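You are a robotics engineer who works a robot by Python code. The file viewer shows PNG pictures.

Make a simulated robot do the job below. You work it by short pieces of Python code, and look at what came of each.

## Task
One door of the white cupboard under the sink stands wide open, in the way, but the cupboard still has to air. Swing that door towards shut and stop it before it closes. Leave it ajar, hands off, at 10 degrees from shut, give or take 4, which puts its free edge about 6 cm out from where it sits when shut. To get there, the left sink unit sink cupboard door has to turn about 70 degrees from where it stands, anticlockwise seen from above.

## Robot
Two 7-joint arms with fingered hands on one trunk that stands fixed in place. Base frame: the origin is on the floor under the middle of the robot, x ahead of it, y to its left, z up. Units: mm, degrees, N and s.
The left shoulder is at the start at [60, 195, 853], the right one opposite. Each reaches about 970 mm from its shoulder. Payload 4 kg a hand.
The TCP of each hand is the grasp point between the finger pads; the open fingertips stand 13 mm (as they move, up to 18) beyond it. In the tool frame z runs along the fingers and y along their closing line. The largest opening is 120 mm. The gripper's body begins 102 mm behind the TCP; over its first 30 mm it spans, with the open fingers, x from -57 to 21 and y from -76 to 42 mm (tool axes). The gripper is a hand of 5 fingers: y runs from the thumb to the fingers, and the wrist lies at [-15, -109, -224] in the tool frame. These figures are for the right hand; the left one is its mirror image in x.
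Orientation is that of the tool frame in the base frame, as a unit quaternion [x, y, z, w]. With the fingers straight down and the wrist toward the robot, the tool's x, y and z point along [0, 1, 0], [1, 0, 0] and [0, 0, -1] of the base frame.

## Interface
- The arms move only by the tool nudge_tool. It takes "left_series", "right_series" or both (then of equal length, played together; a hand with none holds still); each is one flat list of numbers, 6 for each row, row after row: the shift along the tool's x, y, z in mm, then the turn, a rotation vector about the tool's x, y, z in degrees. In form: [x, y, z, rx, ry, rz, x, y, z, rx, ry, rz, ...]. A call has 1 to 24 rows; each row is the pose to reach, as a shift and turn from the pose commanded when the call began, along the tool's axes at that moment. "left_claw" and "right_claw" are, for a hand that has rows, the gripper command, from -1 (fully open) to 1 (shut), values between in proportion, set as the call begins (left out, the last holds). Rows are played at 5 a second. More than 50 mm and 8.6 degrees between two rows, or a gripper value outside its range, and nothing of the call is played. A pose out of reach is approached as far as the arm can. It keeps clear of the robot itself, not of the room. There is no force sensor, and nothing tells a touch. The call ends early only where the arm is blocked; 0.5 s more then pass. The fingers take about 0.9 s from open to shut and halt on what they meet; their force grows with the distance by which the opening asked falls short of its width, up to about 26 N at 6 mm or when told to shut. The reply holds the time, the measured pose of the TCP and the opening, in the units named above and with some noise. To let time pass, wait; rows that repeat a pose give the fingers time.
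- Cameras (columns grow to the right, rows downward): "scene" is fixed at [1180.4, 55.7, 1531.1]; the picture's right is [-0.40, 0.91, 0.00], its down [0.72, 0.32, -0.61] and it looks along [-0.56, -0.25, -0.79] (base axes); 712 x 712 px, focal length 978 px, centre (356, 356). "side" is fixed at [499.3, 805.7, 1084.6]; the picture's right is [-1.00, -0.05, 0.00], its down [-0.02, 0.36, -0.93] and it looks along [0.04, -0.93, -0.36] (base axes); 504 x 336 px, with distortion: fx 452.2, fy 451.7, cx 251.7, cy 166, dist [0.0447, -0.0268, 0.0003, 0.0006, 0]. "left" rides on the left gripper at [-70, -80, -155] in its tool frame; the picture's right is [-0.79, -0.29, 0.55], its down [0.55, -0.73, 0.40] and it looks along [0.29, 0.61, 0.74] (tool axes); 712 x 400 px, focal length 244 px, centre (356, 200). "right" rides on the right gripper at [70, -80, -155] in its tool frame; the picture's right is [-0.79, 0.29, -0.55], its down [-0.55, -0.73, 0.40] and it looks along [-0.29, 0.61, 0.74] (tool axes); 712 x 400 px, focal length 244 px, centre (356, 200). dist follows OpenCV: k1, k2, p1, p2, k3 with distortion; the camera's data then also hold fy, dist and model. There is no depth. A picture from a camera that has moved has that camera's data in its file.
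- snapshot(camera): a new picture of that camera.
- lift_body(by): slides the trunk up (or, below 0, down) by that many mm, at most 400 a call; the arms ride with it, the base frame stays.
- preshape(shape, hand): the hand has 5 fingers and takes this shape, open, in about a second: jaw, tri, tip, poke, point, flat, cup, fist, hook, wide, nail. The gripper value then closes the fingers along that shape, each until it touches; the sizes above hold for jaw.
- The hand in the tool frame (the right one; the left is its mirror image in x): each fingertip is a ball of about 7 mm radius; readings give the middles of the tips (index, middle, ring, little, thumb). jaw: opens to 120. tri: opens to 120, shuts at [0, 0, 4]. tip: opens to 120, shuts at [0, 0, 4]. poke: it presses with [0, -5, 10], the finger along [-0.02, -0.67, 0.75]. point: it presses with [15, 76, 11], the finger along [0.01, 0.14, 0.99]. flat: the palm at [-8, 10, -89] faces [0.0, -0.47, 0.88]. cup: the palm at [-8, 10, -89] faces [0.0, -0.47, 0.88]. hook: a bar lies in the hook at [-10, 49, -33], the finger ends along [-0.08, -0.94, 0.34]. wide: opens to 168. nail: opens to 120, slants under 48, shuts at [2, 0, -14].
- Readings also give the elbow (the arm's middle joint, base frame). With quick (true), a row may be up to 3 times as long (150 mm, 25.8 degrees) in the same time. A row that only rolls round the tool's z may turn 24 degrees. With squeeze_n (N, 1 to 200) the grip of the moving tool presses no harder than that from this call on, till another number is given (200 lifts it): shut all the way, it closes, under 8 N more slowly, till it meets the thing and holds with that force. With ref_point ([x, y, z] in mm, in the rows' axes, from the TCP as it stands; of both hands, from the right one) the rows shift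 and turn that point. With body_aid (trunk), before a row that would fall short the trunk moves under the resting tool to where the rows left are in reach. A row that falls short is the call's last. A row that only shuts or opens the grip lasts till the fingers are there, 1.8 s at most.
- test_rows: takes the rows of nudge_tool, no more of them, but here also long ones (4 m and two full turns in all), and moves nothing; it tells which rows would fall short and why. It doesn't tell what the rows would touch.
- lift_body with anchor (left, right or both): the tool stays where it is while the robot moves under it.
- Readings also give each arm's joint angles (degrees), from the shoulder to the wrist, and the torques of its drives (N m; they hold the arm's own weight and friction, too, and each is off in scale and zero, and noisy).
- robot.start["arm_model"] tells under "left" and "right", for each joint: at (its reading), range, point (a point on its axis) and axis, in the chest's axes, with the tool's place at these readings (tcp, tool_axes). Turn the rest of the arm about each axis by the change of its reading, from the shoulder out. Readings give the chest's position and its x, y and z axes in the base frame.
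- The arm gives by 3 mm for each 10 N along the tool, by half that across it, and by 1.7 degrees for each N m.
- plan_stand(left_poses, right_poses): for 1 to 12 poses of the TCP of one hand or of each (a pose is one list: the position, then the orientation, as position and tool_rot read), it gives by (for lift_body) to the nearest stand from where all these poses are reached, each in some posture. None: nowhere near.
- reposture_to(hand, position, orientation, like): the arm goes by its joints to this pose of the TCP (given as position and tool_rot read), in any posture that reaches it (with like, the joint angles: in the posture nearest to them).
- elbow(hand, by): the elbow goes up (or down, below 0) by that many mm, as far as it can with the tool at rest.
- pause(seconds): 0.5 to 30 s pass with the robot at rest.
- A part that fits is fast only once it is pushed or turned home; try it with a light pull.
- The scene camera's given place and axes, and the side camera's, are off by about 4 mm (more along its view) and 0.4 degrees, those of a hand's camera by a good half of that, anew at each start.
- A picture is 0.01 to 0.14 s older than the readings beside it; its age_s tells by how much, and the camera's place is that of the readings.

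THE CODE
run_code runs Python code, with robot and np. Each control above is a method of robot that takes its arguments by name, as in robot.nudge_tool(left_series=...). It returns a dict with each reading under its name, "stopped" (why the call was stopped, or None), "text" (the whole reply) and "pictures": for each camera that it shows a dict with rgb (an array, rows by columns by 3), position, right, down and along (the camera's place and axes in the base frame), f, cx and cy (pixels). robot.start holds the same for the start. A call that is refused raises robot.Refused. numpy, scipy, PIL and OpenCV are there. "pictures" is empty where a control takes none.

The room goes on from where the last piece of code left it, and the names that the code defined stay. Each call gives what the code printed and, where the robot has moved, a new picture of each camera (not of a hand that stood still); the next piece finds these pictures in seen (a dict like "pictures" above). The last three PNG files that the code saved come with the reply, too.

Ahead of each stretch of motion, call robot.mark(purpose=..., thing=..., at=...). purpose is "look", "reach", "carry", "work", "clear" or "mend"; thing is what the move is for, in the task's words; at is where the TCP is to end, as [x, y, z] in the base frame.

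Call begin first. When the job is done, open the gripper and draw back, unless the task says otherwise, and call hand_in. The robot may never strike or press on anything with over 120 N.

Request:
begin()

```text
The code runs in /workdir/runs/start0.
clock: 0.0
left_position: [573.2, 47.5, 793.0]
left_tool_rot: [0.706, 0.708, 0.0, -0.002]
left_gripper_width: 119.8
left_shape: jaw
left_fingertips: [[-6.7, 66.9, 4.9], [11.1, 67.0, 4.4], [28.2, 67.8, 0.1], [43.2, 68.1, -18.5], [0.3, -67.1, 2.2]]
left_joint angles: [-78.7, 39.3, -60.6, 113.3, -0.5, 19.2, 26.2]
left_joint torques: [-3.32, -11.23, -4.58, -6.19, -0.92, -0.76, 0.01]
left_elbow: [139.4, 71.1, 1175.7]
right_position: [459.8, -468.9, 752.4]
right_tool_rot: [0.707, 0.707, -0.001, -0.001]
right_gripper_width: 119.8
right_shape: jaw
right_fingertips: [[6.1, 68.0, 5.3], [-11.4, 66.9, 4.9], [-27.9, 67.8, 0.1], [-43.4, 69.2, -18.4], [-0.2, -66.8, 2.0]]
right_joint angles: [57.4, -1.5, 11.8, 126.8, -136.3, -20.6, 90.9]
right_joint torques: [-2.96, -14.4, 3.01, -7.21, 0.7, 0.05, -0.06]
right_elbow: [82.5, -336.2, 1177.6]
trunk travel left (down, up): [-275.0, 315.0]
chest position: [2.0, -1.1, 852.3]
chest axes: [[1.0, 0.0004, -0.0012], [-0.0004, 1.0, 0.0012], [0.0012, -0.0012, 1.0]]
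at 0 s; pictures: scene, right, left, side
```

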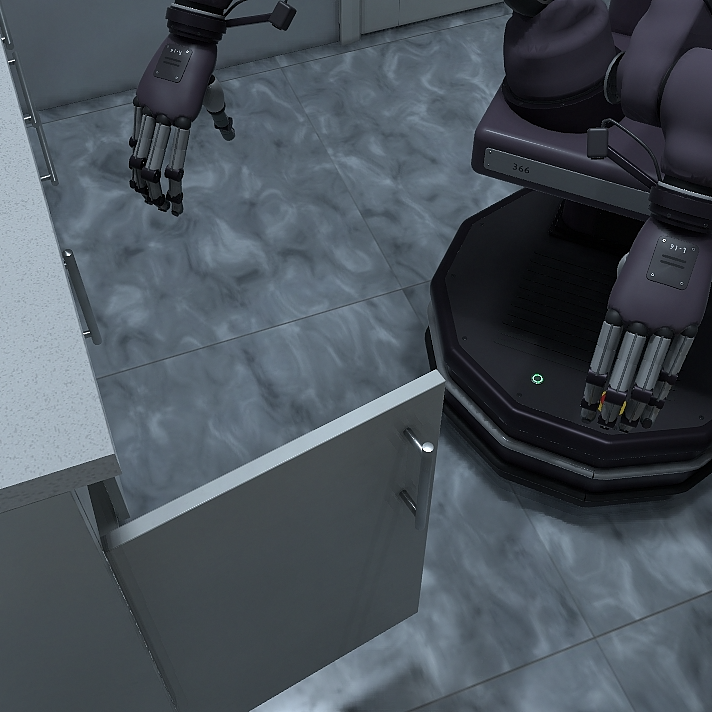

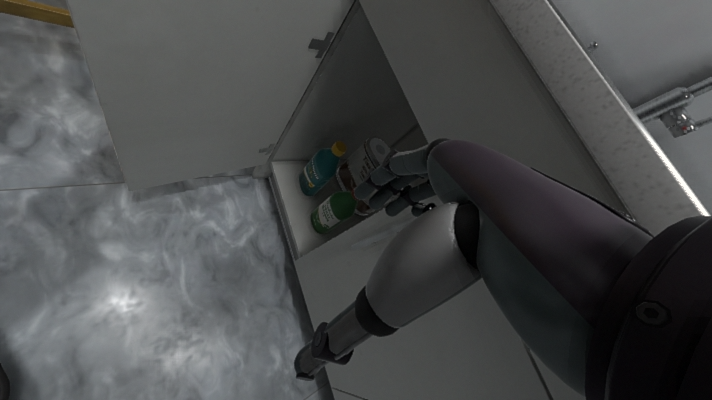

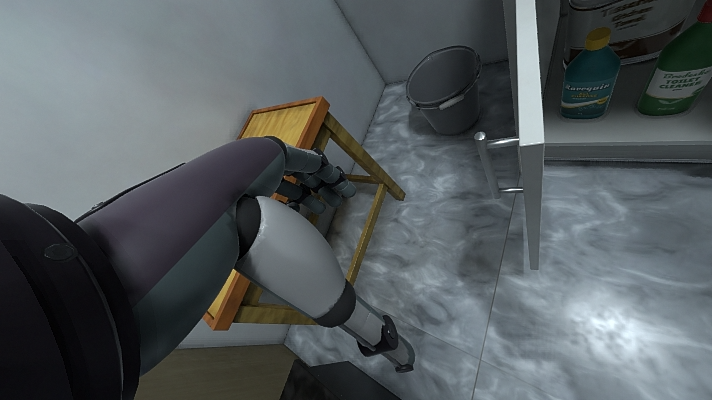

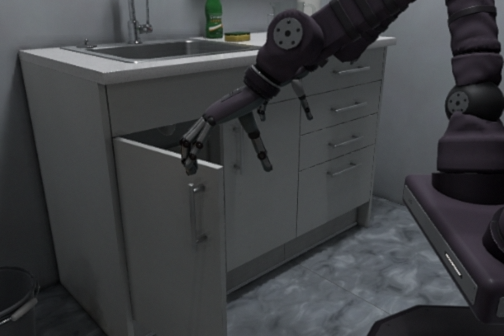

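```python
from PIL import Image
import numpy as np, json
S=robot.start
print(S.keys())
for k,v in S['pictures'].items():
    print(k,{a:(b if a!='rgb' else b.shape) for a,b in v.items()})
    Image.fromarray(v['rgb']).save(f'/workdir/runs/start0/s0_{k}.png')
print(S['arm_model'])
def crop(rgb,box,scale,name,gamma=1.0):
    im=rgb.astype(float)/255
    im=(im**gamma*255).clip(0,255).astype(np.uint8)
    im=Image.fromarray(im).crop(box)
    im=im.resize((int(im.width*scale),int(im.height*scale)),Image.BICUBIC)
    im.save(name)
P=S['pictures']
crop(P['side']['rgb'],(0,0,504,336),3,'a.png',0.7)
crop(P['scene']['rgb'],(0,330,480,712),2.5,'b.png',0.7)
crop(P['left']['rgb'],(400,0,712,300),4,'c.png',0.7)
```

```text
dict_keys(['stopped', 'text', 'clock', 'left_position', 'left_tool_rot', 'left_gripper_width', 'left_shape', 'left_fingertips', 'left_joint angles', 'left_joint torques', 'left_elbow', 'right_position', 'right_tool_rot', 'right_gripper_width', 'right_shape', 'right_fingertips', 'right_joint angles', 'right_joint torques', 'right_elbow', 'trunk travel left (down, up)', 'chest position', 'chest axes', 'pictures', 'arm_model'])
scene {'position': array([1180.4,   55.7, 1531.1]), 'right': array([-0.4049,  0.9144,  0.    ]), 'down': array([ 0.7237,  0.3205, -0.6112]), 'along': array([-0.5588, -0.2475, -0.7915]), 'f': 978.1, 'cx': 356.0, 'cy': 356.0, 'age_s': 0.027, 'rgb': (712, 712, 3)}
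right {'position': array([ 378.8, -397.7,  908.2]), 'right': array([ 0.2924, -0.7851,  0.546 ]), 'down': array([-0.7347, -0.5499, -0.3972]), 'along': array([ 0.6121, -0.285 , -0.7377]), 'f': 244.3, 'cx': 356.0, 'cy': 200.0, 'age_s': 0.052, 'rgb': (400, 712, 3)}
left {'position': array([495.7, -22.8, 948.7]), 'right': array([-0.2909, -0.784 , -0.5484]), 'down': array([-0.7348,  0.5502, -0.3967]), 'along': array([ 0.6127,  0.2876, -0.7362]), 'f': 244.3, 'cx': 356.0, 'cy': 200.0, 'age_s': 0.023, 'rgb': (400, 712, 3)}
side {'position': array([ 499.3,  805.7, 1084.6]), 'right': array([-0.9989, -0.0467,  0.    ]), 'down': array([-0.0167,  0.3569, -0.934 ]), 'along': array([ 0.0436, -0.933 , -0.3572]), 'f': 452.2, 'cx': 251.7, 'cy': 166.0, 'fy': 451.7, 'dist': array([ 0.0447, -0.0268,  0.0003,  0.0006,  0.    ]), 'model': 'radial', 'age_s': 0.025, 'rgb': (336, 504, 3)}
{'left': {'at': [-78.67, 39.34, -60.64, 113.27, -0.46, 19.22, 26.2], 'range': [[-129.0, 129.0], [-84.0, 118.0], [-147.0, 147.0], [2.0, 147.0], [-164.0, 164.0], [-115.0, 115.0], [-172.0, 172.0]], 'point': [[59.2, 138.5, -155.9], [59.0, 195.7, 0.1], [72.0, 162.2, 99.5], [137.5, 72.7, 323.0], [246.7, 40.9, 287.1], [463.1, 64.0, 166.0], [505.3, 64.0, 110.2]], 'axis': [[-0.0011, 0.3441, 0.939], [0.9806, 0.1845, -0.0664], [-0.1234, 0.3175, -0.9402], [0.348, 0.9011, 0.2586], [-0.805, 0.1458, 0.5751], [0.3518, 0.8978, 0.2648], [-0.6029, 0.0009, 0.7978]], 'slides': [False, False, False, False, False, False, False], 'tcp': [572.0, 48.8, -57.5], 'tool_axes': [[-0.0005, 1.0, -0.0015], [1.0, 0.0005, 0.0013], [0.0013, -0.0015, -1.0]]}, 'right': {'at': [57.44, -1.5, 11.78, 126.79, -136.3, -20.61, 90.89], 'range': [[-129.0, 129.0], [-84.0, 118.0], [-147.0, 147.0], [2.0, 147.0], [-164.0, 164.0], [-115.0, 115.0], [-172.0, 172.0]],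 'point': [[59.2, -136.8, -155.6], [59.0, -193.6, 0.6], [57.4, -227.5, 100.7], [79.9, -332.3, 326.0], [159.6, -397.3, 265.5], [348.2, -481.1, 125.9], [390.4, -481.1, 70.1]], 'axis': [[0.0011, 0.3417, -0.9398], [0.8427, 0.5057, 0.1849], [-0.0152, -0.3209, 0.947], [0.7151, 0.6585, 0.2346], [0.5688, -0.353, -0.7429], [-0.7977, -0.0169, -0.6028], [0.6029, -0.0011, -0.7978]], 'slides': [False, False, False, False, False, False, False], 'tcp': [457.1, -466.4, -97.6], 'tool_axes': [[-0.0004, 1.0, -0.0017], [1.0, 0.0004, 0.0013], [0.0013, -0.0017, -1.0]]}}
at 0 s; pictures: a.png, b.png, c.png
```

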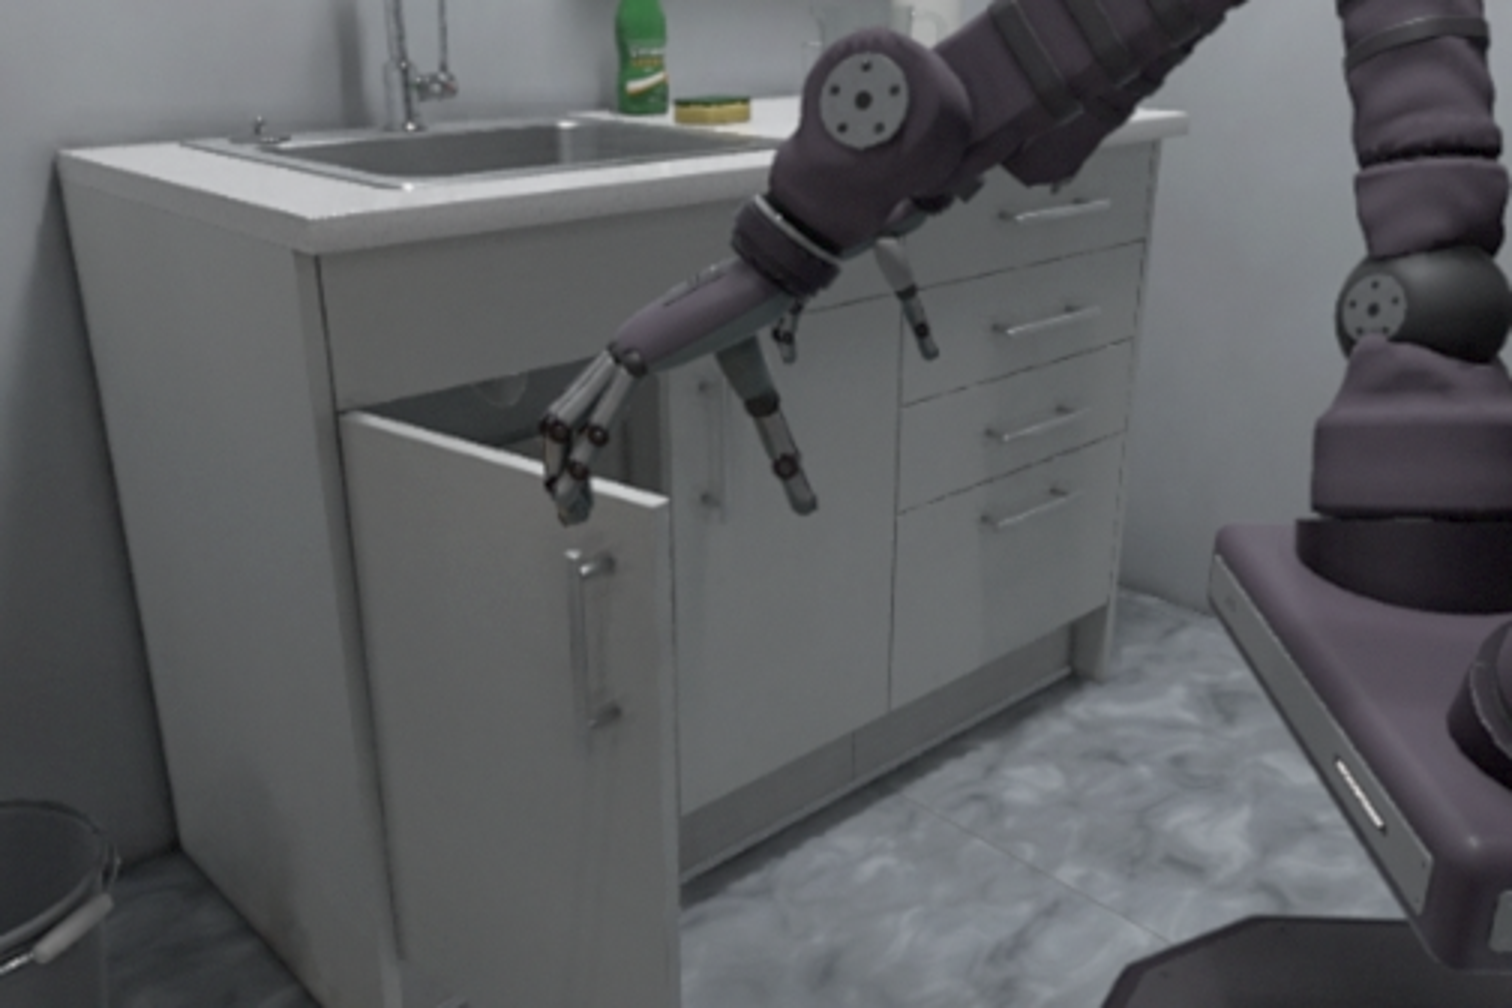

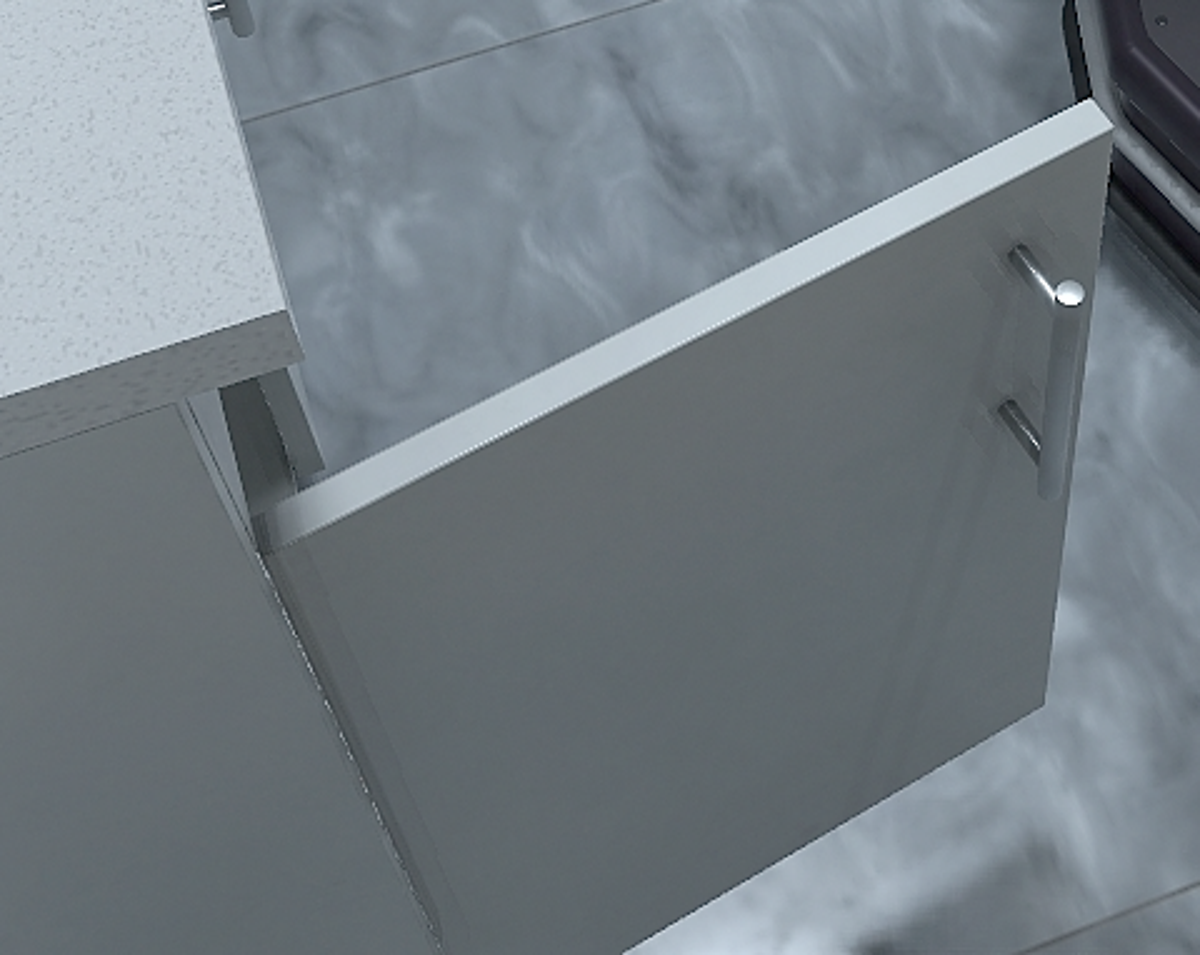

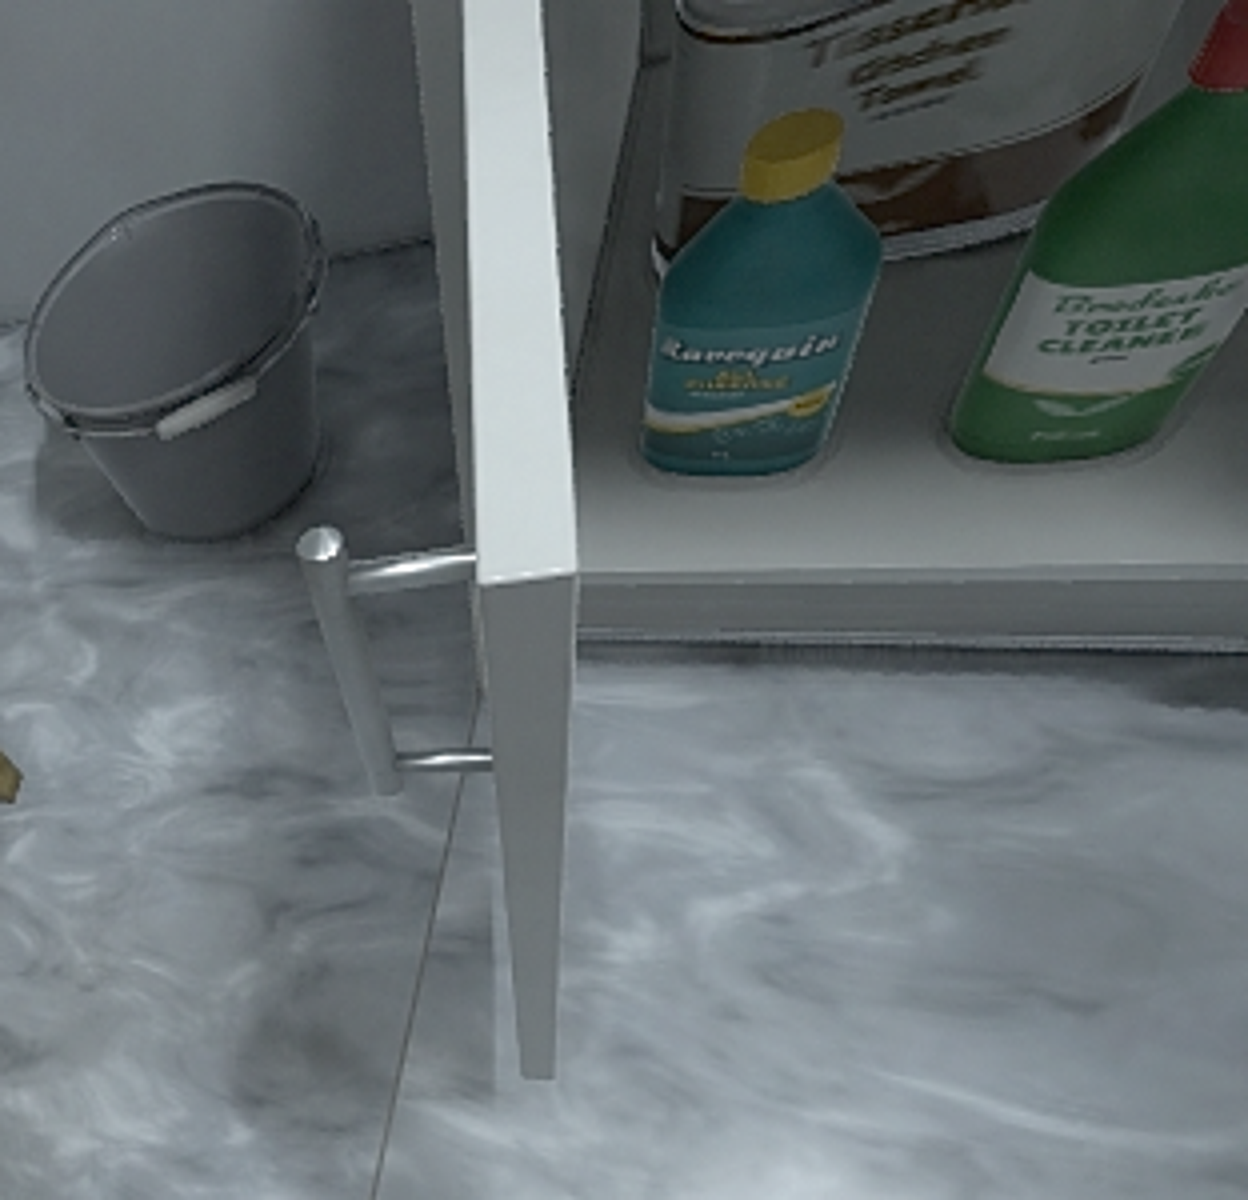

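```python
import cv2
from scipy.spatial.transform import Rotation as Rot
np.set_printoptions(precision=2,suppress=True,linewidth=150)
def ray(c,u,v):
    if 'dist' in c and c.get('dist') is not None:
        K=np.array([[c['f'],0,c['cx']],[0,c.get('fy',c['f']),c['cy']],[0,0,1.]])
        x,y=cv2.undistortPoints(np.array([[[u,v]]],float),K,np.array(c['dist'],float))[0,0]
    else:
        x=(u-c['cx'])/c['f'];y=(v-c['cy'])/c['f']
    d=np.array(c['along'])+x*np.array(c['right'])+y*np.array(c['down'])
    return np.array(c['position'],float),d/np.linalg.norm(d)
def proj(c,p):
    p=np.atleast_2d(p)-np.array(c['position'])
    z=p@c['along'];x=p@c['right']/z;y=p@c['down']/z
    if 'dist' in c and c.get('dist') is not None:
        k1,k2,p1,p2,k3=c['dist'];r2=x*x+y*y;g=1+k1*r2+k2*r2**2+k3*r2**3
        x,y=x*g+2*p1*x*y+p2*(r2+2*x*x),y*g+p1*(r2+2*y*y)+2*p2*x*y
    return np.c_[c['cx']+c['f']*x,c['cy']+c.get('fy',c['f'])*y]
def tri(obs):
    A=np.zeros((3,3));b=np.zeros(3)
    for c,u,v in obs:
        o,d=ray(c,u,v);M=np.eye(3)-np.outer(d,d);A+=M;b+=M@o
    p=np.linalg.solve(A,b)
    return p,[ (proj(c,p)[0]-[u,v]) for c,u,v in obs]
def onz(c,u,v,z):
    o,d=ray(c,u,v);return o+d*(z-o[2])/d[2]
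sc=lambda u,v:(P['scene'],u/2.5,330+v/2.5)
lf=lambda u,v:(P['left'],400+u/4,v/4)
sd=lambda u,v:(P['side'],u/3,v/3)
for n,o in dict(free_out=[sc(1113,129),lf(481,584),sd(657,506)],free_in=[sc(1091,98),lf(577,573),sd(668,498)],
   htop=[sc(1069,293),lf(320,544),sd(574,553)],hbot=[sc(1049,490),lf(386,790)],
   post1=[sc(1018,252),lf(478,560),sd(608,563)],post2=[sc(1006,408),lf(495,760),sd(615,712)],
   bot_out=[sc(1044,705),lf(524,1079)],hinge_out=[sc(272,552),sd(342,415)],
   ctop=[sc(287,310),sd(308,222)],cbot=[sc(303,358),sd(310,253)]).items():
    print(n,*tri(o))
crop(P['scene']['rgb'],(60,440,200,600),7,'a.png',0.7)
crop(P['right']['rgb'],(0,0,712,400),2.2,'b.png',0.6)
crop(P['scene']['rgb'],(0,0,200,400),3,'c.png',0.7)
```

```text
free_out [613.54 -97.42 734.7 ] [array([-0.32,  1.66]), array([1.81, 3.85]), array([-0.75, -1.47])]
free_in [ 604.87 -110.38  736.02] [array([-0.37,  2.79]), array([0.93, 2.49]), array([ 0.22, -1.44])]
htop [672.44 -91.26 699.55] [array([-0.32,  2.3 ]), array([0.74, 2.31]), array([-0.02, -1.47])]
hbot [672.87 -89.7  539.04] [array([0.62, 0.37]), array([ 0.47, -0.3 ])]
post1 [ 652.07 -120.7   680.26] [array([-0.36,  3.6 ]), array([0.87, 2.65]), array([ 0.32, -1.87])]
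post2 [ 652.32 -120.56  552.55] [array([-0.14,  2.87]), array([1.01, 2.04]), array([-0.07, -1.49])]
bot_out [617.05 -95.65 173.71] [array([-0.1 ,  0.02]), array([-0.05,  0.02])]
hinge_out [ 908.59 -306.45  730.89] [array([0.02, 2.31]), array([ 0.67, -0.47])]
ctop [ 900.8  -265.23  905.3 ] [array([0.02, 5.41]), array([ 1.38, -1.05])]
cbot [ 902.08 -264.28  880.69] [array([0.04, 4.89]), array([ 1.29, -0.95])]
at 0 s; pictures: a.png, b.png, c.png
```

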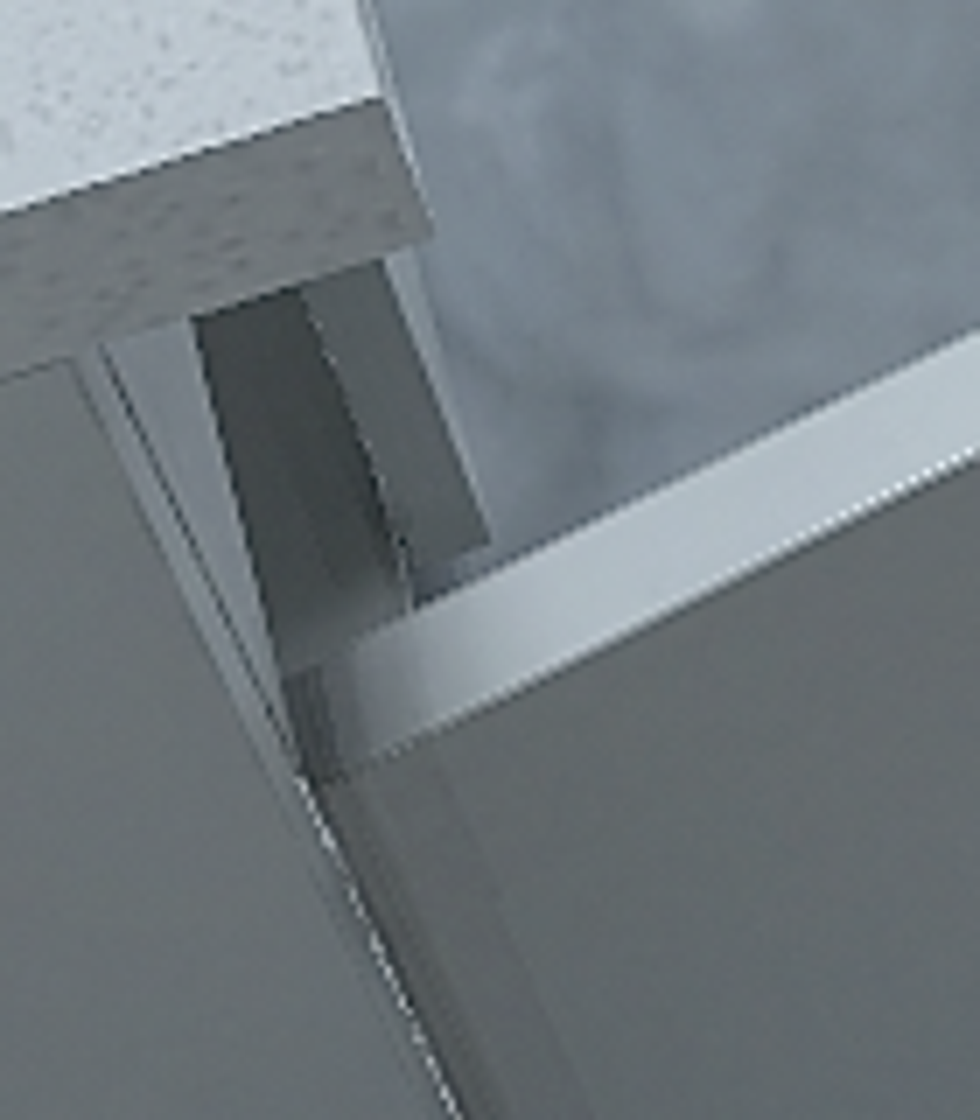

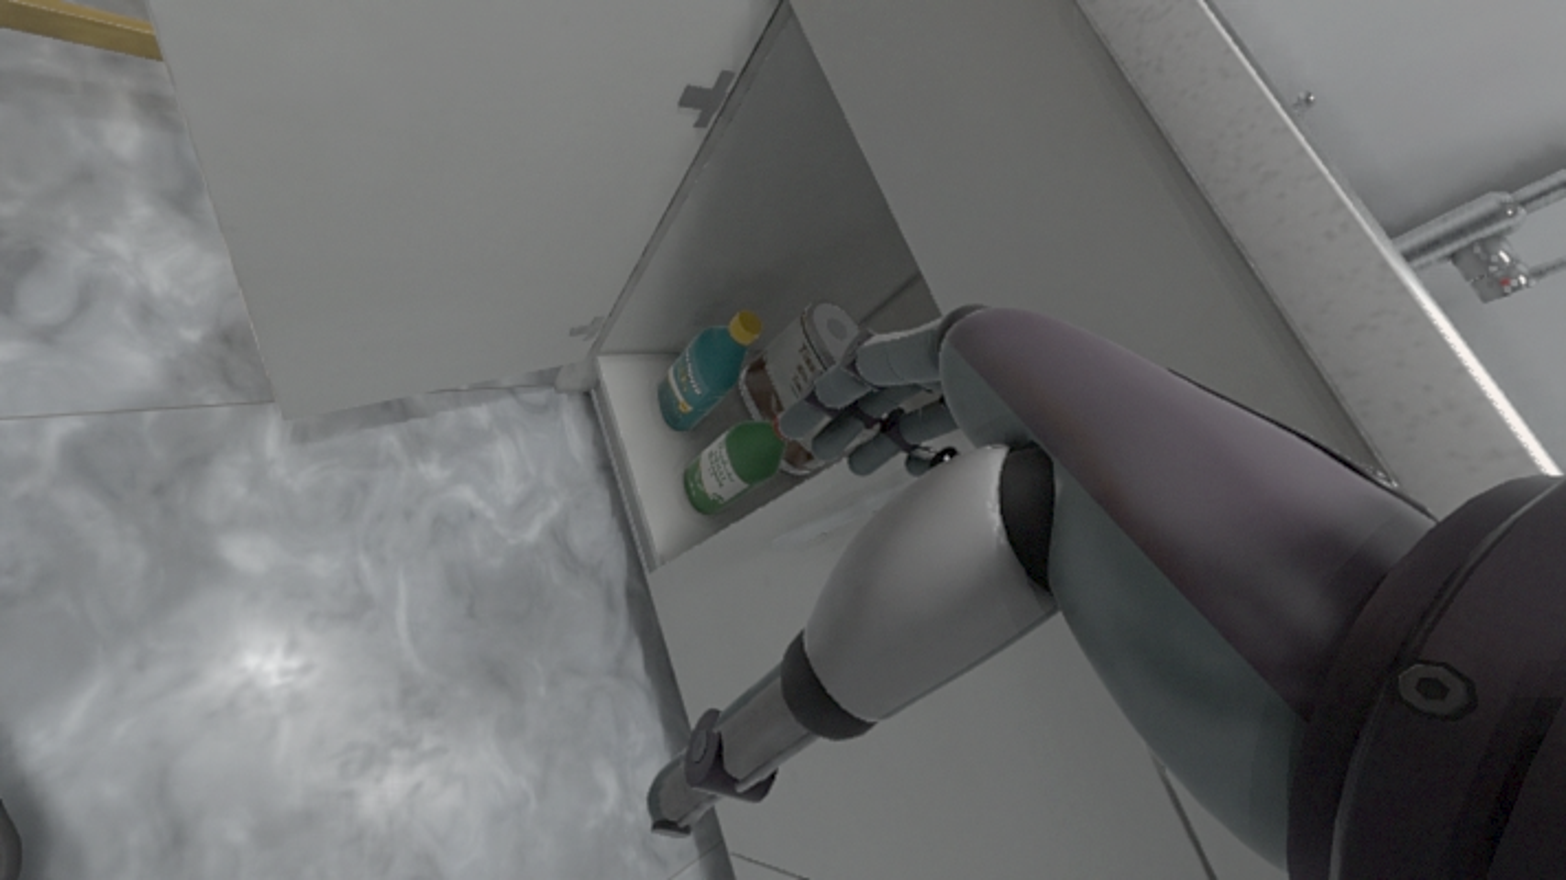

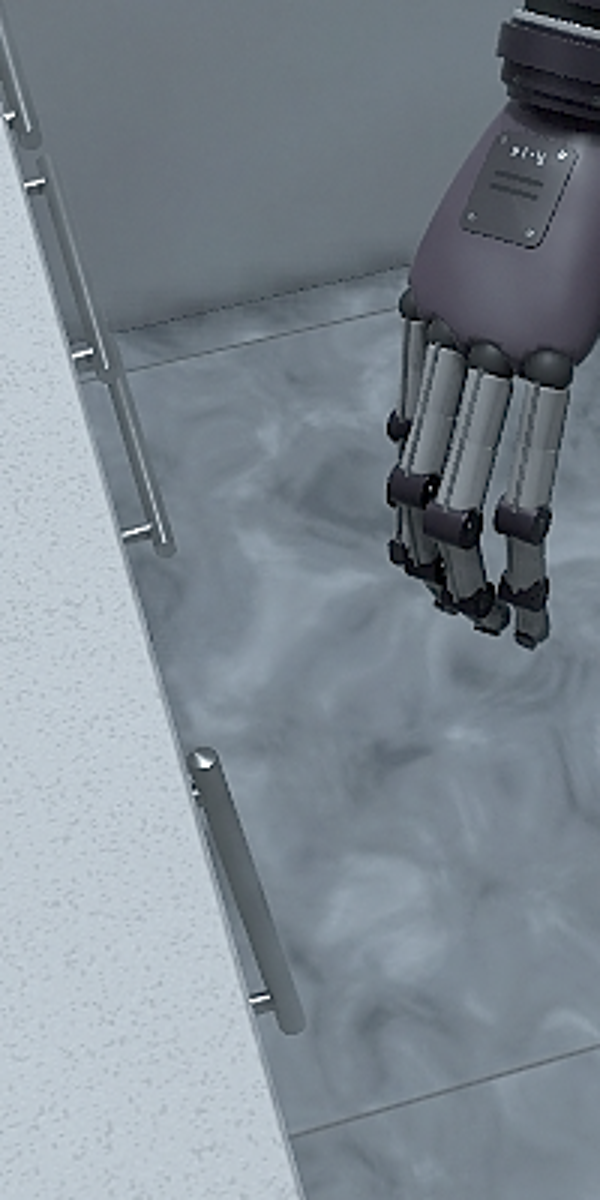

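```python
from PIL import ImageDraw
c=P['scene']
# counter front edge (top), scene camera
g=cv2.cvtColor(c['rgb'],cv2.COLOR_RGB2GRAY).astype(float)
pts=[]
for v in range(70,450,6):
    u0=114.8+(v-454)*(114.8-0)/(454-45)
    us=np.arange(int(u0)-6,int(u0)+8); us=us[us>=1]
    row=g[v-1:v+2].mean(0); d=row[us]-row[us-1]
    i=np.argmin(d); pts.append((us[i],v+.5))
pts=np.array(pts)
W=np.array([onz(c,u,v,903) for u,v in pts])
m=W.mean(0);d=np.linalg.svd(W-m)[2][0]
res=(W-m)@np.array([-d[1],d[0],0]);k=abs(res-np.median(res))<2.5
m=W[k].mean(0);d=np.linalg.svd(W[k]-m)[2][0]
print('counter edge',m,np.degrees(np.arctan2(d[1],d[0]))%180+180,k.sum(),len(k))
a=onz(c,272/2.5,330+552/2.5,733);b=onz(c,1113/2.5,330+129/2.5,733)
print('door',a,b,np.degrees(np.arctan2(*(b-a)[1::-1])),np.linalg.norm(b-a))
# counter side edge
a2=onz(c,0,330+397/2.5,903);b2=onz(c,287/2.5,330+310/2.5,903);print('side edge',np.degrees(np.arctan2(*(b2-a2)[1::-1])))
# other door's handle
print('other handle top',tri([(c,203/3,762/3),sd(718,377)]), onz(c,203/3,762/3,698))
print('other door bottom corner',onz(c,60+490/7,440+542/7,172), tri([(c,60+490/7,440+542/7),(P['right'],650/2.2,573/2.2),sd(681,817)]))
print('cab inner bottom corner',onz(P['right'],598/2.2,355/2.2,172))
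print('side cam counter',onz(P['side'],308/3,222/3,903),onz(P['side'],1187/3,114/3,903))
```

```text
counter edge [ 734.09 -430.34  903.  ] 224.97783986724036 64 64
door [ 907.44 -306.78  733.  ] [610.33 -98.21 733.  ] 144.93124770280448 363.0128150112802
side edge 134.47055339047202
other handle top (array([ 598.31, -569.63,  698.3 ]), [array([-0.25,  5.26]), array([ 1.37, -1.41])]) [ 590.96 -574.46  698.  ]
other door bottom corner [ 653.74 -562.47  172.  ] (array([ 651.74, -570.31,  153.45]), [array([-1.5 ,  2.86]), array([-1.64,  0.91]), array([ 0.13, -1.41])])
cab inner bottom corner [ 914.12 -335.85  172.  ]
side cam counter [ 904.15 -264.61  903.  ] [  -14.84 -1210.47   903.  ]
at 0 s; pictures: none, as the robot has not moved
```

```python
H=np.array([908.,-306.5,0]); FRONT=225.0
def Rhp(h,p):
    p=np.radians(p)
    R=np.array([[0,1,0],[np.cos(p),0,np.sin(p)],[np.sin(p),0,-np.cos(p)]]).T
    return Rot.from_euler('z',h,degrees=True)*Rot.from_matrix(R)
def dvec(op):
    a=np.radians(FRONT-op); return np.array([np.cos(a),np.sin(a),0]), np.array([np.sin(a),-np.cos(a),0])
print(dvec(80),dvec(10))
TIP=np.array([-6.7,67,4.9]); RAD=255; ZT=695; PITCH=42
def head(op): return np.interp(op,[10,80],[-52,-97])
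def pose(op,gap=0):
    d,n=dvec(op); t=H+RAD*d+(7+gap)*n+[0,0,ZT]; R=Rhp(head(op),PITCH)
    return t-R.apply(TIP),R
def rows(p0,R0,poses):
    out=[]
    for p,R in poses: out+=list(R0.inv().apply(p-p0))+list((R0.inv()*R).as_rotvec(degrees=True))
    return [float(x) for x in out]
def steps(p0,R0,poses):
    L=[(p0,R0)]+list(poses)
    return np.array([[np.linalg.norm(b[0]-a[0]),np.degrees((a[1].inv()*b[1]).magnitude())] for a,b in zip(L,L[1:])])
p0=np.array(S['left_position']);R0=Rot.from_quat(S['left_tool_rot'])
pe,Re=pose(80,25)
t0=p0+R0.apply(TIP);te=pe+Re.apply(TIP);n80=dvec(80)[1]
c1=t0+np.array([60,-10,-10]);c2=te+70*n80+[0,0,20]
N=17
u=np.linspace(0,1,2001); vel=np.minimum(1,np.minimum(u/0.15,(1-u)/0.22)); cum=np.cumsum(vel);cum/=cum[-1]
reach=[]
for i in range(1,N+1):
    s=np.interp(i/N,u,cum)
    t=(1-s)**3*t0+3*s*(1-s)**2*c1+3*s*s*(1-s)*c2+s**3*te
    R=R0*Rot.from_rotvec(s*(R0.inv()*Re).as_rotvec())
    reach.append((t-R.apply(TIP),R))
print(steps(p0,R0,reach).T)
hp=np.array(list(S['left_fingertips'])+[[-12,80,-40],[50,80,-50],[-21,42,-102],[57,42,-102],[-21,-76,-102],[57,-76,-102],[-70,-80,-155],[15,-109,-224]])
def clear(p,R,op):
    d,n=dvec(op);Q=p+R.apply(hp)-H;L=np.c_[Q@d,Q@n,Q[:,2]]
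    dd=np.linalg.norm(L-np.clip(L,[0,-18,172],[363,0,735]),axis=1)
    dh=np.linalg.norm(L-np.clip(L,[318,0,538],[318,38,700]),axis=1)-6
    return round(dd.min()),dd.argmin(),round(dh.min()),dh.argmin()
for p,R in reach: print(p,clear(p,R,80))
for op in range(80,9,-10): print(op,pose(op)[0],clear(*pose(op),op))
T=reach[1::2]+[reach[-1]]+[pose(op) for op in range(80,9,-10)]+[pose(10,100)]
r=robot.test_rows(left_series=rows(p0,R0,T));print(r['text'])
```

```text
(array([-0.82,  0.57,  0.  ]), array([0.57, 0.82, 0.  ])) (array([-0.82, -0.57,  0.  ]), array([-0.57,  0.82,  0.  ]))
[[ 3.09  9.34 15.49 17.53 18.76 19.91 20.87 21.56 21.93 21.95 21.63 20.97 20.02 17.51 11.97  6.93  2.26]
 [ 1.48  4.42  7.06  7.49  7.49  7.49  7.49  7.49  7.49  7.49  7.49  7.49  7.49  6.94  5.    3.    0.99]]
[575.9   48.6  791.95] (152, np.int64(0), 156, np.int64(0))
[584.15  51.12 788.38] (151, np.int64(0), 152, np.int64(0))
[597.87  52.94 781.43] (149, np.int64(0), 144, np.int64(0))
[612.98  52.06 772.57] (145, np.int64(0), 135, np.int64(0))
[628.37  48.49 762.46] (140, np.int64(0), 124, np.int64(0))
[643.78  42.45 751.39] (135, np.int64(0), 112, np.int64(0))
[658.91  34.16 739.64] (128, np.int64(0), 100, np.int64(0))
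[673.44  23.88 727.48] (120, np.int64(0), 88, np.int64(0))
[687.07  11.86 715.21] (111, np.int64(0), 77, np.int64(0))
[699.45  -1.62 703.1 ] (100, np.int64(0), 68, np.int64(0))
[710.25 -16.28 691.43] (89, np.int64(0), 61, np.int64(0))
[719.13 -31.8  680.48] (76, np.int64(0), 57, np.int64(0))
[725.73 -47.86 670.51] (63, np.int64(0), 56, np.int64(0))
[729.5  -62.9  662.39] (50, np.int64(0), 56, np.int64(0))
[730.67 -73.68 657.33] (40, np.int64(0), 57, np.int64(0))
[730.7  -80.07 654.64] (34, np.int64(0), 57, np.int64(5))
[730.59 -82.17 653.81] (32, np.int64(0), 56, np.int64(5))
80 [ 716.25 -102.65  653.81] (7, np.int64(0), 55, np.int64(5))
70 [ 687.08 -139.39  653.81] (7, np.int64(0), 56, np.int64(5))
60 [ 664.75 -180.26  653.81] (7, np.int64(0), 57, np.int64(5))
50 [ 649.83 -224.02  653.81] (7, np.int64(0), 57, np.int64(0))
40 [ 642.68 -269.34  653.81] (7, np.int64(0), 57, np.int64(0))
30 [ 643.39 -314.85  653.81] (7, np.int64(0), 57, np.int64(0))
20 [ 651.86 -359.2   653.81] (7, np.int64(0), 57, np.int64(0))
10 [ 667.71 -401.08  653.81] (7, np.int64(0), 57, np.int64(0))
every row is in reach
left fingertips at the last pose, as now bent (base frame): [[638.0, -365.0, 698.0], [651.0, -355.0, 698.0], [663.0, -342.0, 702.0], [668.0, -324.0, 716.0], [580.0, -282.0, 610.0]]
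at 0 s; pictures: scene, side
```

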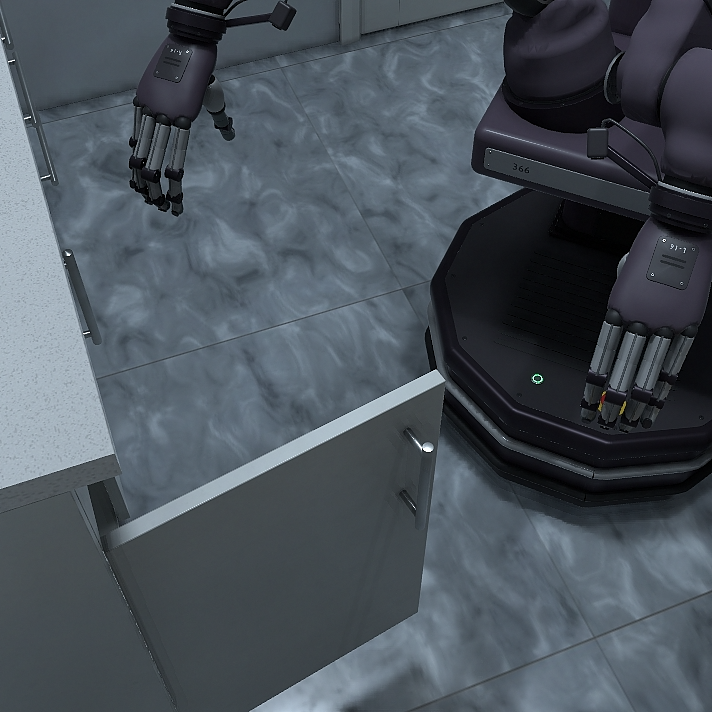

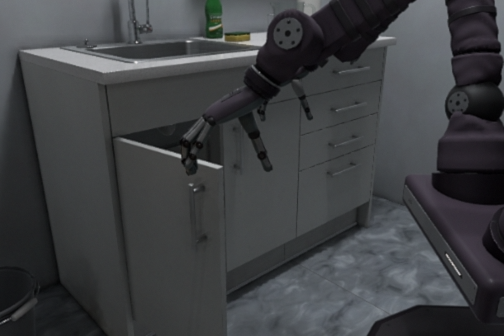

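```python
c=P['left']
f=onz(c,402,198,0);print('stool foot',f)
for z in (400,450,500,600,700,750): print(z,onz(c,326,98,z),onz(c,255,111,z),onz(c,222,328,z))
print('wrist path',np.array([p+R.apply([15,-109,-224]) for p,R in reach[::2]]))
crop(c['rgb'],(180,60,460,360),3.5,'a.png',0.7)
```

```text
stool foot [1135.5  130.9    0. ]
400 [1537.23  145.29  400.  ] [2000.15  595.55  400.  ] [826.04 835.25 400.  ]
450 [1442.32  129.97  450.  ] [1863.06  539.21  450.  ] [795.94 757.06 450.  ]
500 [1347.41  114.65  500.  ] [1725.97  482.86  500.  ] [765.84 678.87 500.  ]
600 [1157.6    84.02  600.  ] [1451.78  370.16  600.  ] [705.63 522.49 600.  ]
700 [967.78  53.39 700.  ] [1177.6   257.47  700.  ] [645.43 366.11 700.  ]
750 [872.87  38.07 750.  ] [1040.51  201.12  750.  ] [615.33 287.92 750.  ]
wrist path [[ 466.12   67.15 1015.3 ]
 [ 481.29  106.8   995.42]
 [ 513.37  148.02  960.33]
 [ 557.2   176.02  918.01]
 [ 609.46  189.82  872.03]
 [ 665.91  189.09  826.11]
 [ 721.55  174.38  783.97]
 [ 761.63  153.66  755.51]
 [ 773.61  145.17  747.34]]
at 0 s; pictures: a.png
```

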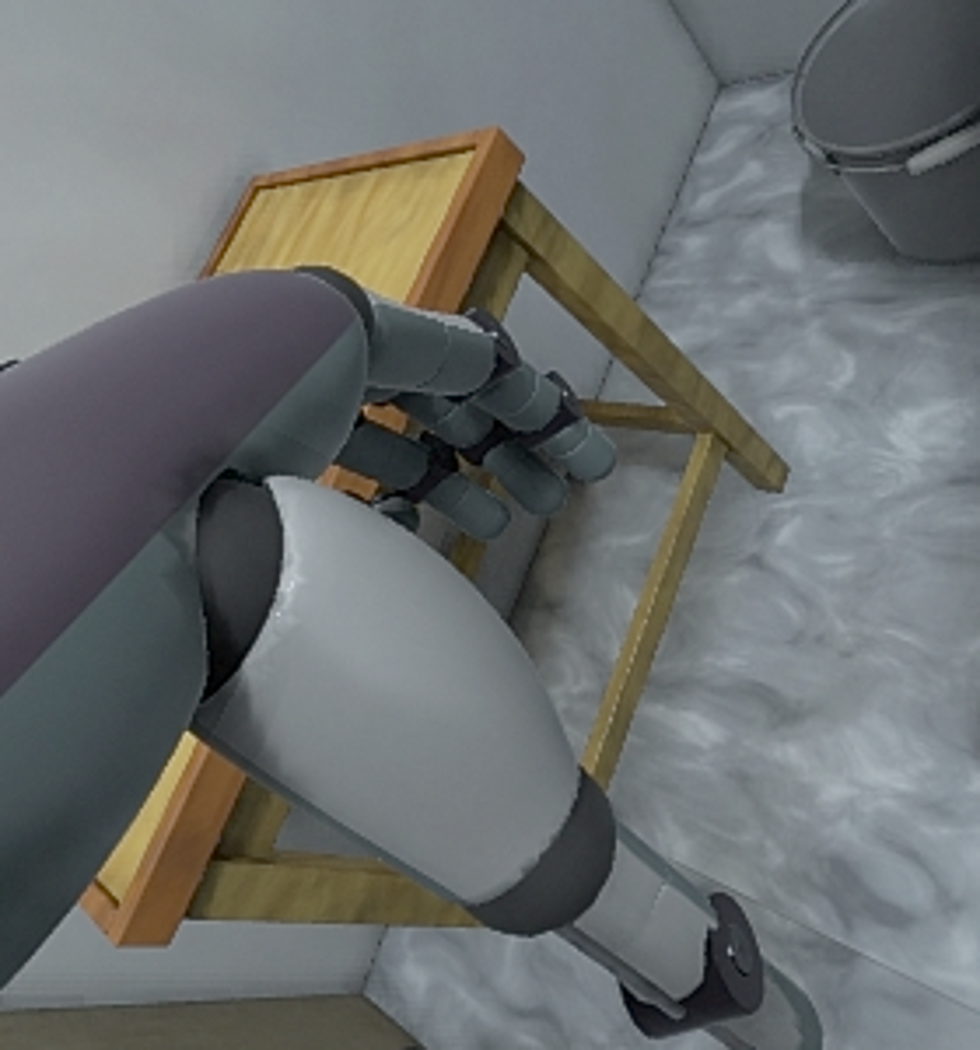

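```python
def head(op): return np.interp(op,[10,80],[-52,-88])
pe,Re=pose(80,20)
te=pe+Re.apply(TIP)
c1=t0+np.array([50,-15,-10]);c2=te+65*n80+[0,0,25]
N=16
reach=[]
for i in range(1,N+1):
    s=np.interp(i/N,u,cum)
    t=(1-s)**3*t0+3*s*(1-s)**2*c1+3*s*s*(1-s)*c2+s**3*te
    R=R0*Rot.from_rotvec(s*(R0.inv()*Re).as_rotvec())
    reach.append((t-R.apply(TIP),R))
st=steps(p0,R0,reach);print(st.max(0))
cl=[clear(p,R,80) for p,R in reach];print([(a,c_) for a,b,c_,d_ in cl])
print([(op,clear(*pose(op),op)[::2],round(np.linalg.norm(pose(op)[0]+pose(op)[1].apply([15,-109,-224])-[61,195,852]))) for op in range(80,9,-10)])
T=reach+[pose(op) for op in range(80,9,-10)]
tx=robot.test_rows(left_series=rows(p0,R0,T))['text'];print(tx)
assert 'every row is in reach' in tx and st[:,1].max()<8.5 and min(c_[2] for c_ in cl)>25
robot.mark(purpose='reach',thing='left sink cupboard door',at=[float(x) for x in pe])
r=robot.nudge_tool(left_series=rows(p0,R0,reach));print(r['text'])
cmd=(pe,Re)
print('err',np.array(r['left_position'])-pe,np.degrees((Re.inv()*Rot.from_quat(r['left_tool_rot'])).magnitude()))
```

```text
[22.88  7.35]
[(151, 156), (150, 151), (145, 141), (139, 130), (133, 117), (126, 103), (117, 89), (107, 76), (97, 65), (85, 58), (73, 53), (59, 53), (46, 54), (35, 56), (29, 54), (27, 54)]
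[(80, (7, 49), 665), (70, (7, 54), 623), (60, (7, 55), 591), (50, (7, 57), 574), (40, (7, 57), 570), (30, (7, 57), 580), (20, (7, 57), 602), (10, (7, 57), 634)]
every row is in reach
left fingertips at the last pose, as now bent (base frame): [[695.0, -447.0, 698.0], [708.0, -437.0, 698.0], [720.0, -424.0, 702.0], [725.0, -406.0, 717.0], [637.0, -363.0, 610.0]]
clock: 4.7
left_position: [720.0, -86.0, 655.6]
left_tool_rot: [0.933, 0.015, 0.008, 0.359]
left_gripper_width: 119.8
left_shape: jaw
left_fingertips: [[-6.7, 66.9, 4.9], [11.1, 67.0, 4.4], [28.2, 67.8, 0.1], [43.2, 68.1, -18.5], [0.3, -67.1, 2.2]]
left_joint angles: [25.6, 94.4, 87.2, 58.5, -36.2, 57.5, -75.6]
left_joint torques: [-6.93, -25.26, 12.46, 2.39, 1.12, -0.37, 0.03]
left_elbow: [392.1, 294.8, 785.7]
right_position: [459.5, -469.0, 752.3]
right_tool_rot: [0.707, 0.707, 0.0, -0.001]
right_gripper_width: 119.8
right_shape: jaw
right_fingertips: [[6.1, 68.0, 5.3], [-11.4, 66.9, 4.9], [-27.9, 67.8, 0.1], [-43.4, 69.2, -18.4], [-0.2, -66.8, 2.0]]
right_joint angles: [57.5, -1.5, 11.7, 126.8, -136.2, -20.8, 90.7]
right_joint torques: [-2.94, -13.69, 2.49, -6.9, 0.64, 0.08, -0.12]
right_elbow: [81.0, -333.3, 1176.2]
left joints allow a turn about the tool's z of: [20.0, -190.0]
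trunk travel left (down, up): [-275.0, 315.0]
chest position: [2.8, -0.8, 853.3]
chest axes: [[1.0, 0.0, -0.0021], [0.0, 1.0, 0.0007], [0.0021, -0.0007, 1.0]]
err [ 0.55 -1.15  1.79] 0.26517400112365697
at 5 s; pictures: scene, left, side
```

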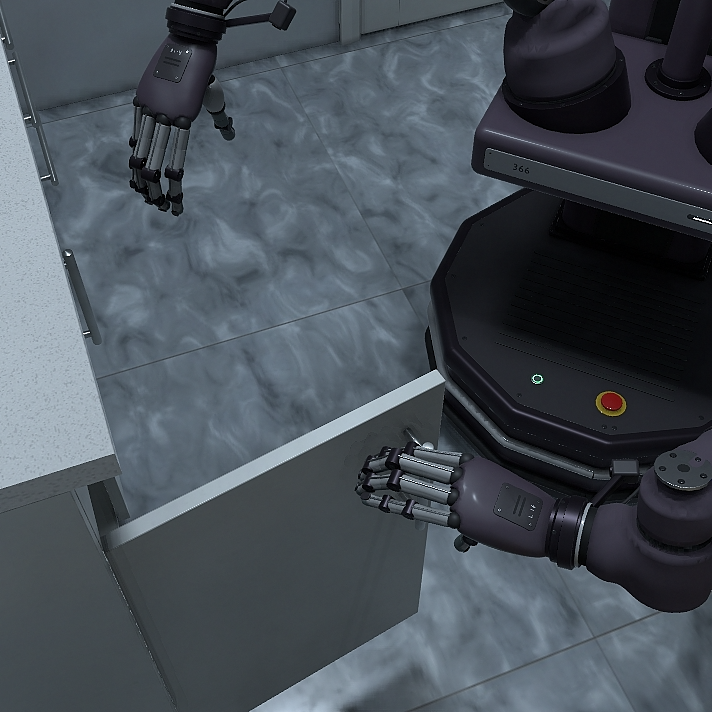

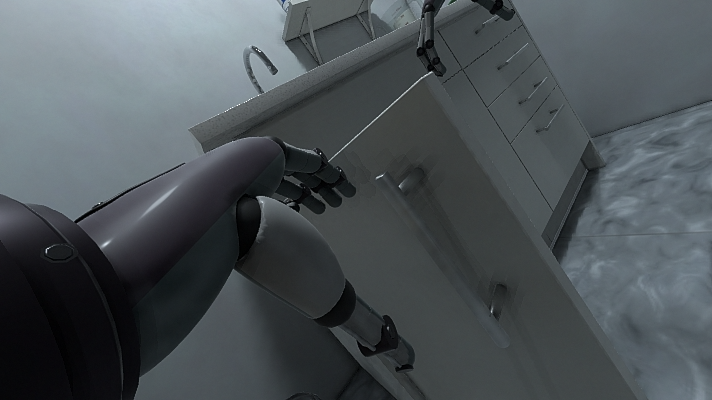

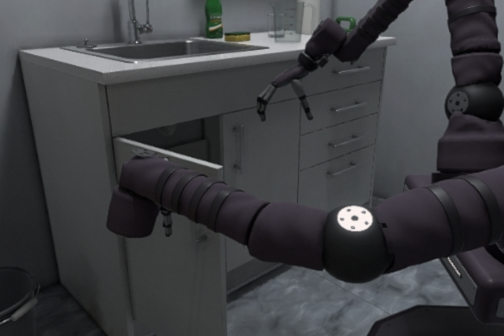

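```python
def prof(N,a,b):
    vel=np.minimum(1,np.minimum(u/a,(1-u)/b));cum=np.cumsum(vel);cum/=cum[-1]
    return np.interp(np.arange(1,N+1)/N,u,cum)
def pose2(op):
    if op>80: return pose(80,np.radians(op-80)*RAD)
    return pose(op)
o0=80+np.degrees(20/RAD)
ops=o0+(25-o0)*prof(24,0.25,0.3)
path=[pose2(o) for o in ops]
print(ops,steps(*cmd,path).max(0))
tx=robot.test_rows(left_series=rows(*cmd,path))['text'];print(tx)
assert 'every row is in reach' in tx
robot.mark(purpose='work',thing='left sink cupboard door',at=[float(x) for x in pose(10)[0]])
r=robot.nudge_tool(left_series=rows(*cmd,path));print(r['text'])
cmd=path[-1]
print('err',np.array(r['left_position'])-cmd[0],np.degrees((cmd[1].inv()*Rot.from_quat(r['left_tool_rot'])).magnitude()))
```

```text
[84.21 83.35 81.92 79.92 77.35 74.22 70.8  67.38 63.96 60.54 57.12 53.7  50.28 46.86 43.44 40.02 36.61 33.53 30.92 28.79 27.13 25.94 25.23 25.  ] [16.05  1.76]
every row is in reach
left fingertips at the last pose, as now bent (base frame): [[666.0, -387.0, 698.0], [681.0, -379.0, 698.0], [694.0, -368.0, 702.0], [701.0, -351.0, 716.0], [620.0, -297.0, 610.0]]
clock: 9.9
left_position: [643.2, -337.5, 657.7]
left_tool_rot: [0.902, 0.242, 0.092, 0.347]
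left_gripper_width: 119.8
left_shape: jaw
left_fingertips: [[-6.7, 66.9, 4.9], [11.1, 67.0, 4.4], [28.2, 67.8, 0.1], [43.2, 68.1, -18.5], [0.3, -67.1, 2.2]]
left_joint angles: [-5.6, 76.3, 44.0, 84.2, -13.7, -20.5, -52.5]
left_joint torques: [-6.56, -24.94, 13.32, -2.88, -0.84, -0.89, 0.04]
left_elbow: [403.8, 157.4, 926.3]
right_position: [459.4, -469.3, 752.1]
right_tool_rot: [0.707, 0.707, 0.0, -0.001]
right_gripper_width: 119.8
right_shape: jaw
right_fingertips: [[6.1, 68.0, 5.3], [-11.4, 66.9, 4.9], [-27.9, 67.8, 0.1], [-43.4, 69.2, -18.4], [-0.2, -66.8, 2.0]]
right_joint angles: [57.5, -1.6, 11.7, 126.8, -136.3, -20.7, 90.8]
right_joint torques: [-3.14, -14.23, 2.74, -6.73, 0.67, 0.07, -0.15]
right_elbow: [81.0, -333.3, 1176.2]
left joints allow a turn about the tool's z of: [110.0, -170.0]
trunk travel left (down, up): [-275.0, 315.0]
chest position: [0.6, -1.0, 853.1]
chest axes: [[1.0, 0.0, -0.0018], [0.0, 1.0, 0.0014], [0.0018, -0.0014, 1.0]]
err [-1.81  0.43  3.89] 0.31816501988035956
at 10 s; pictures: scene, left, side
```

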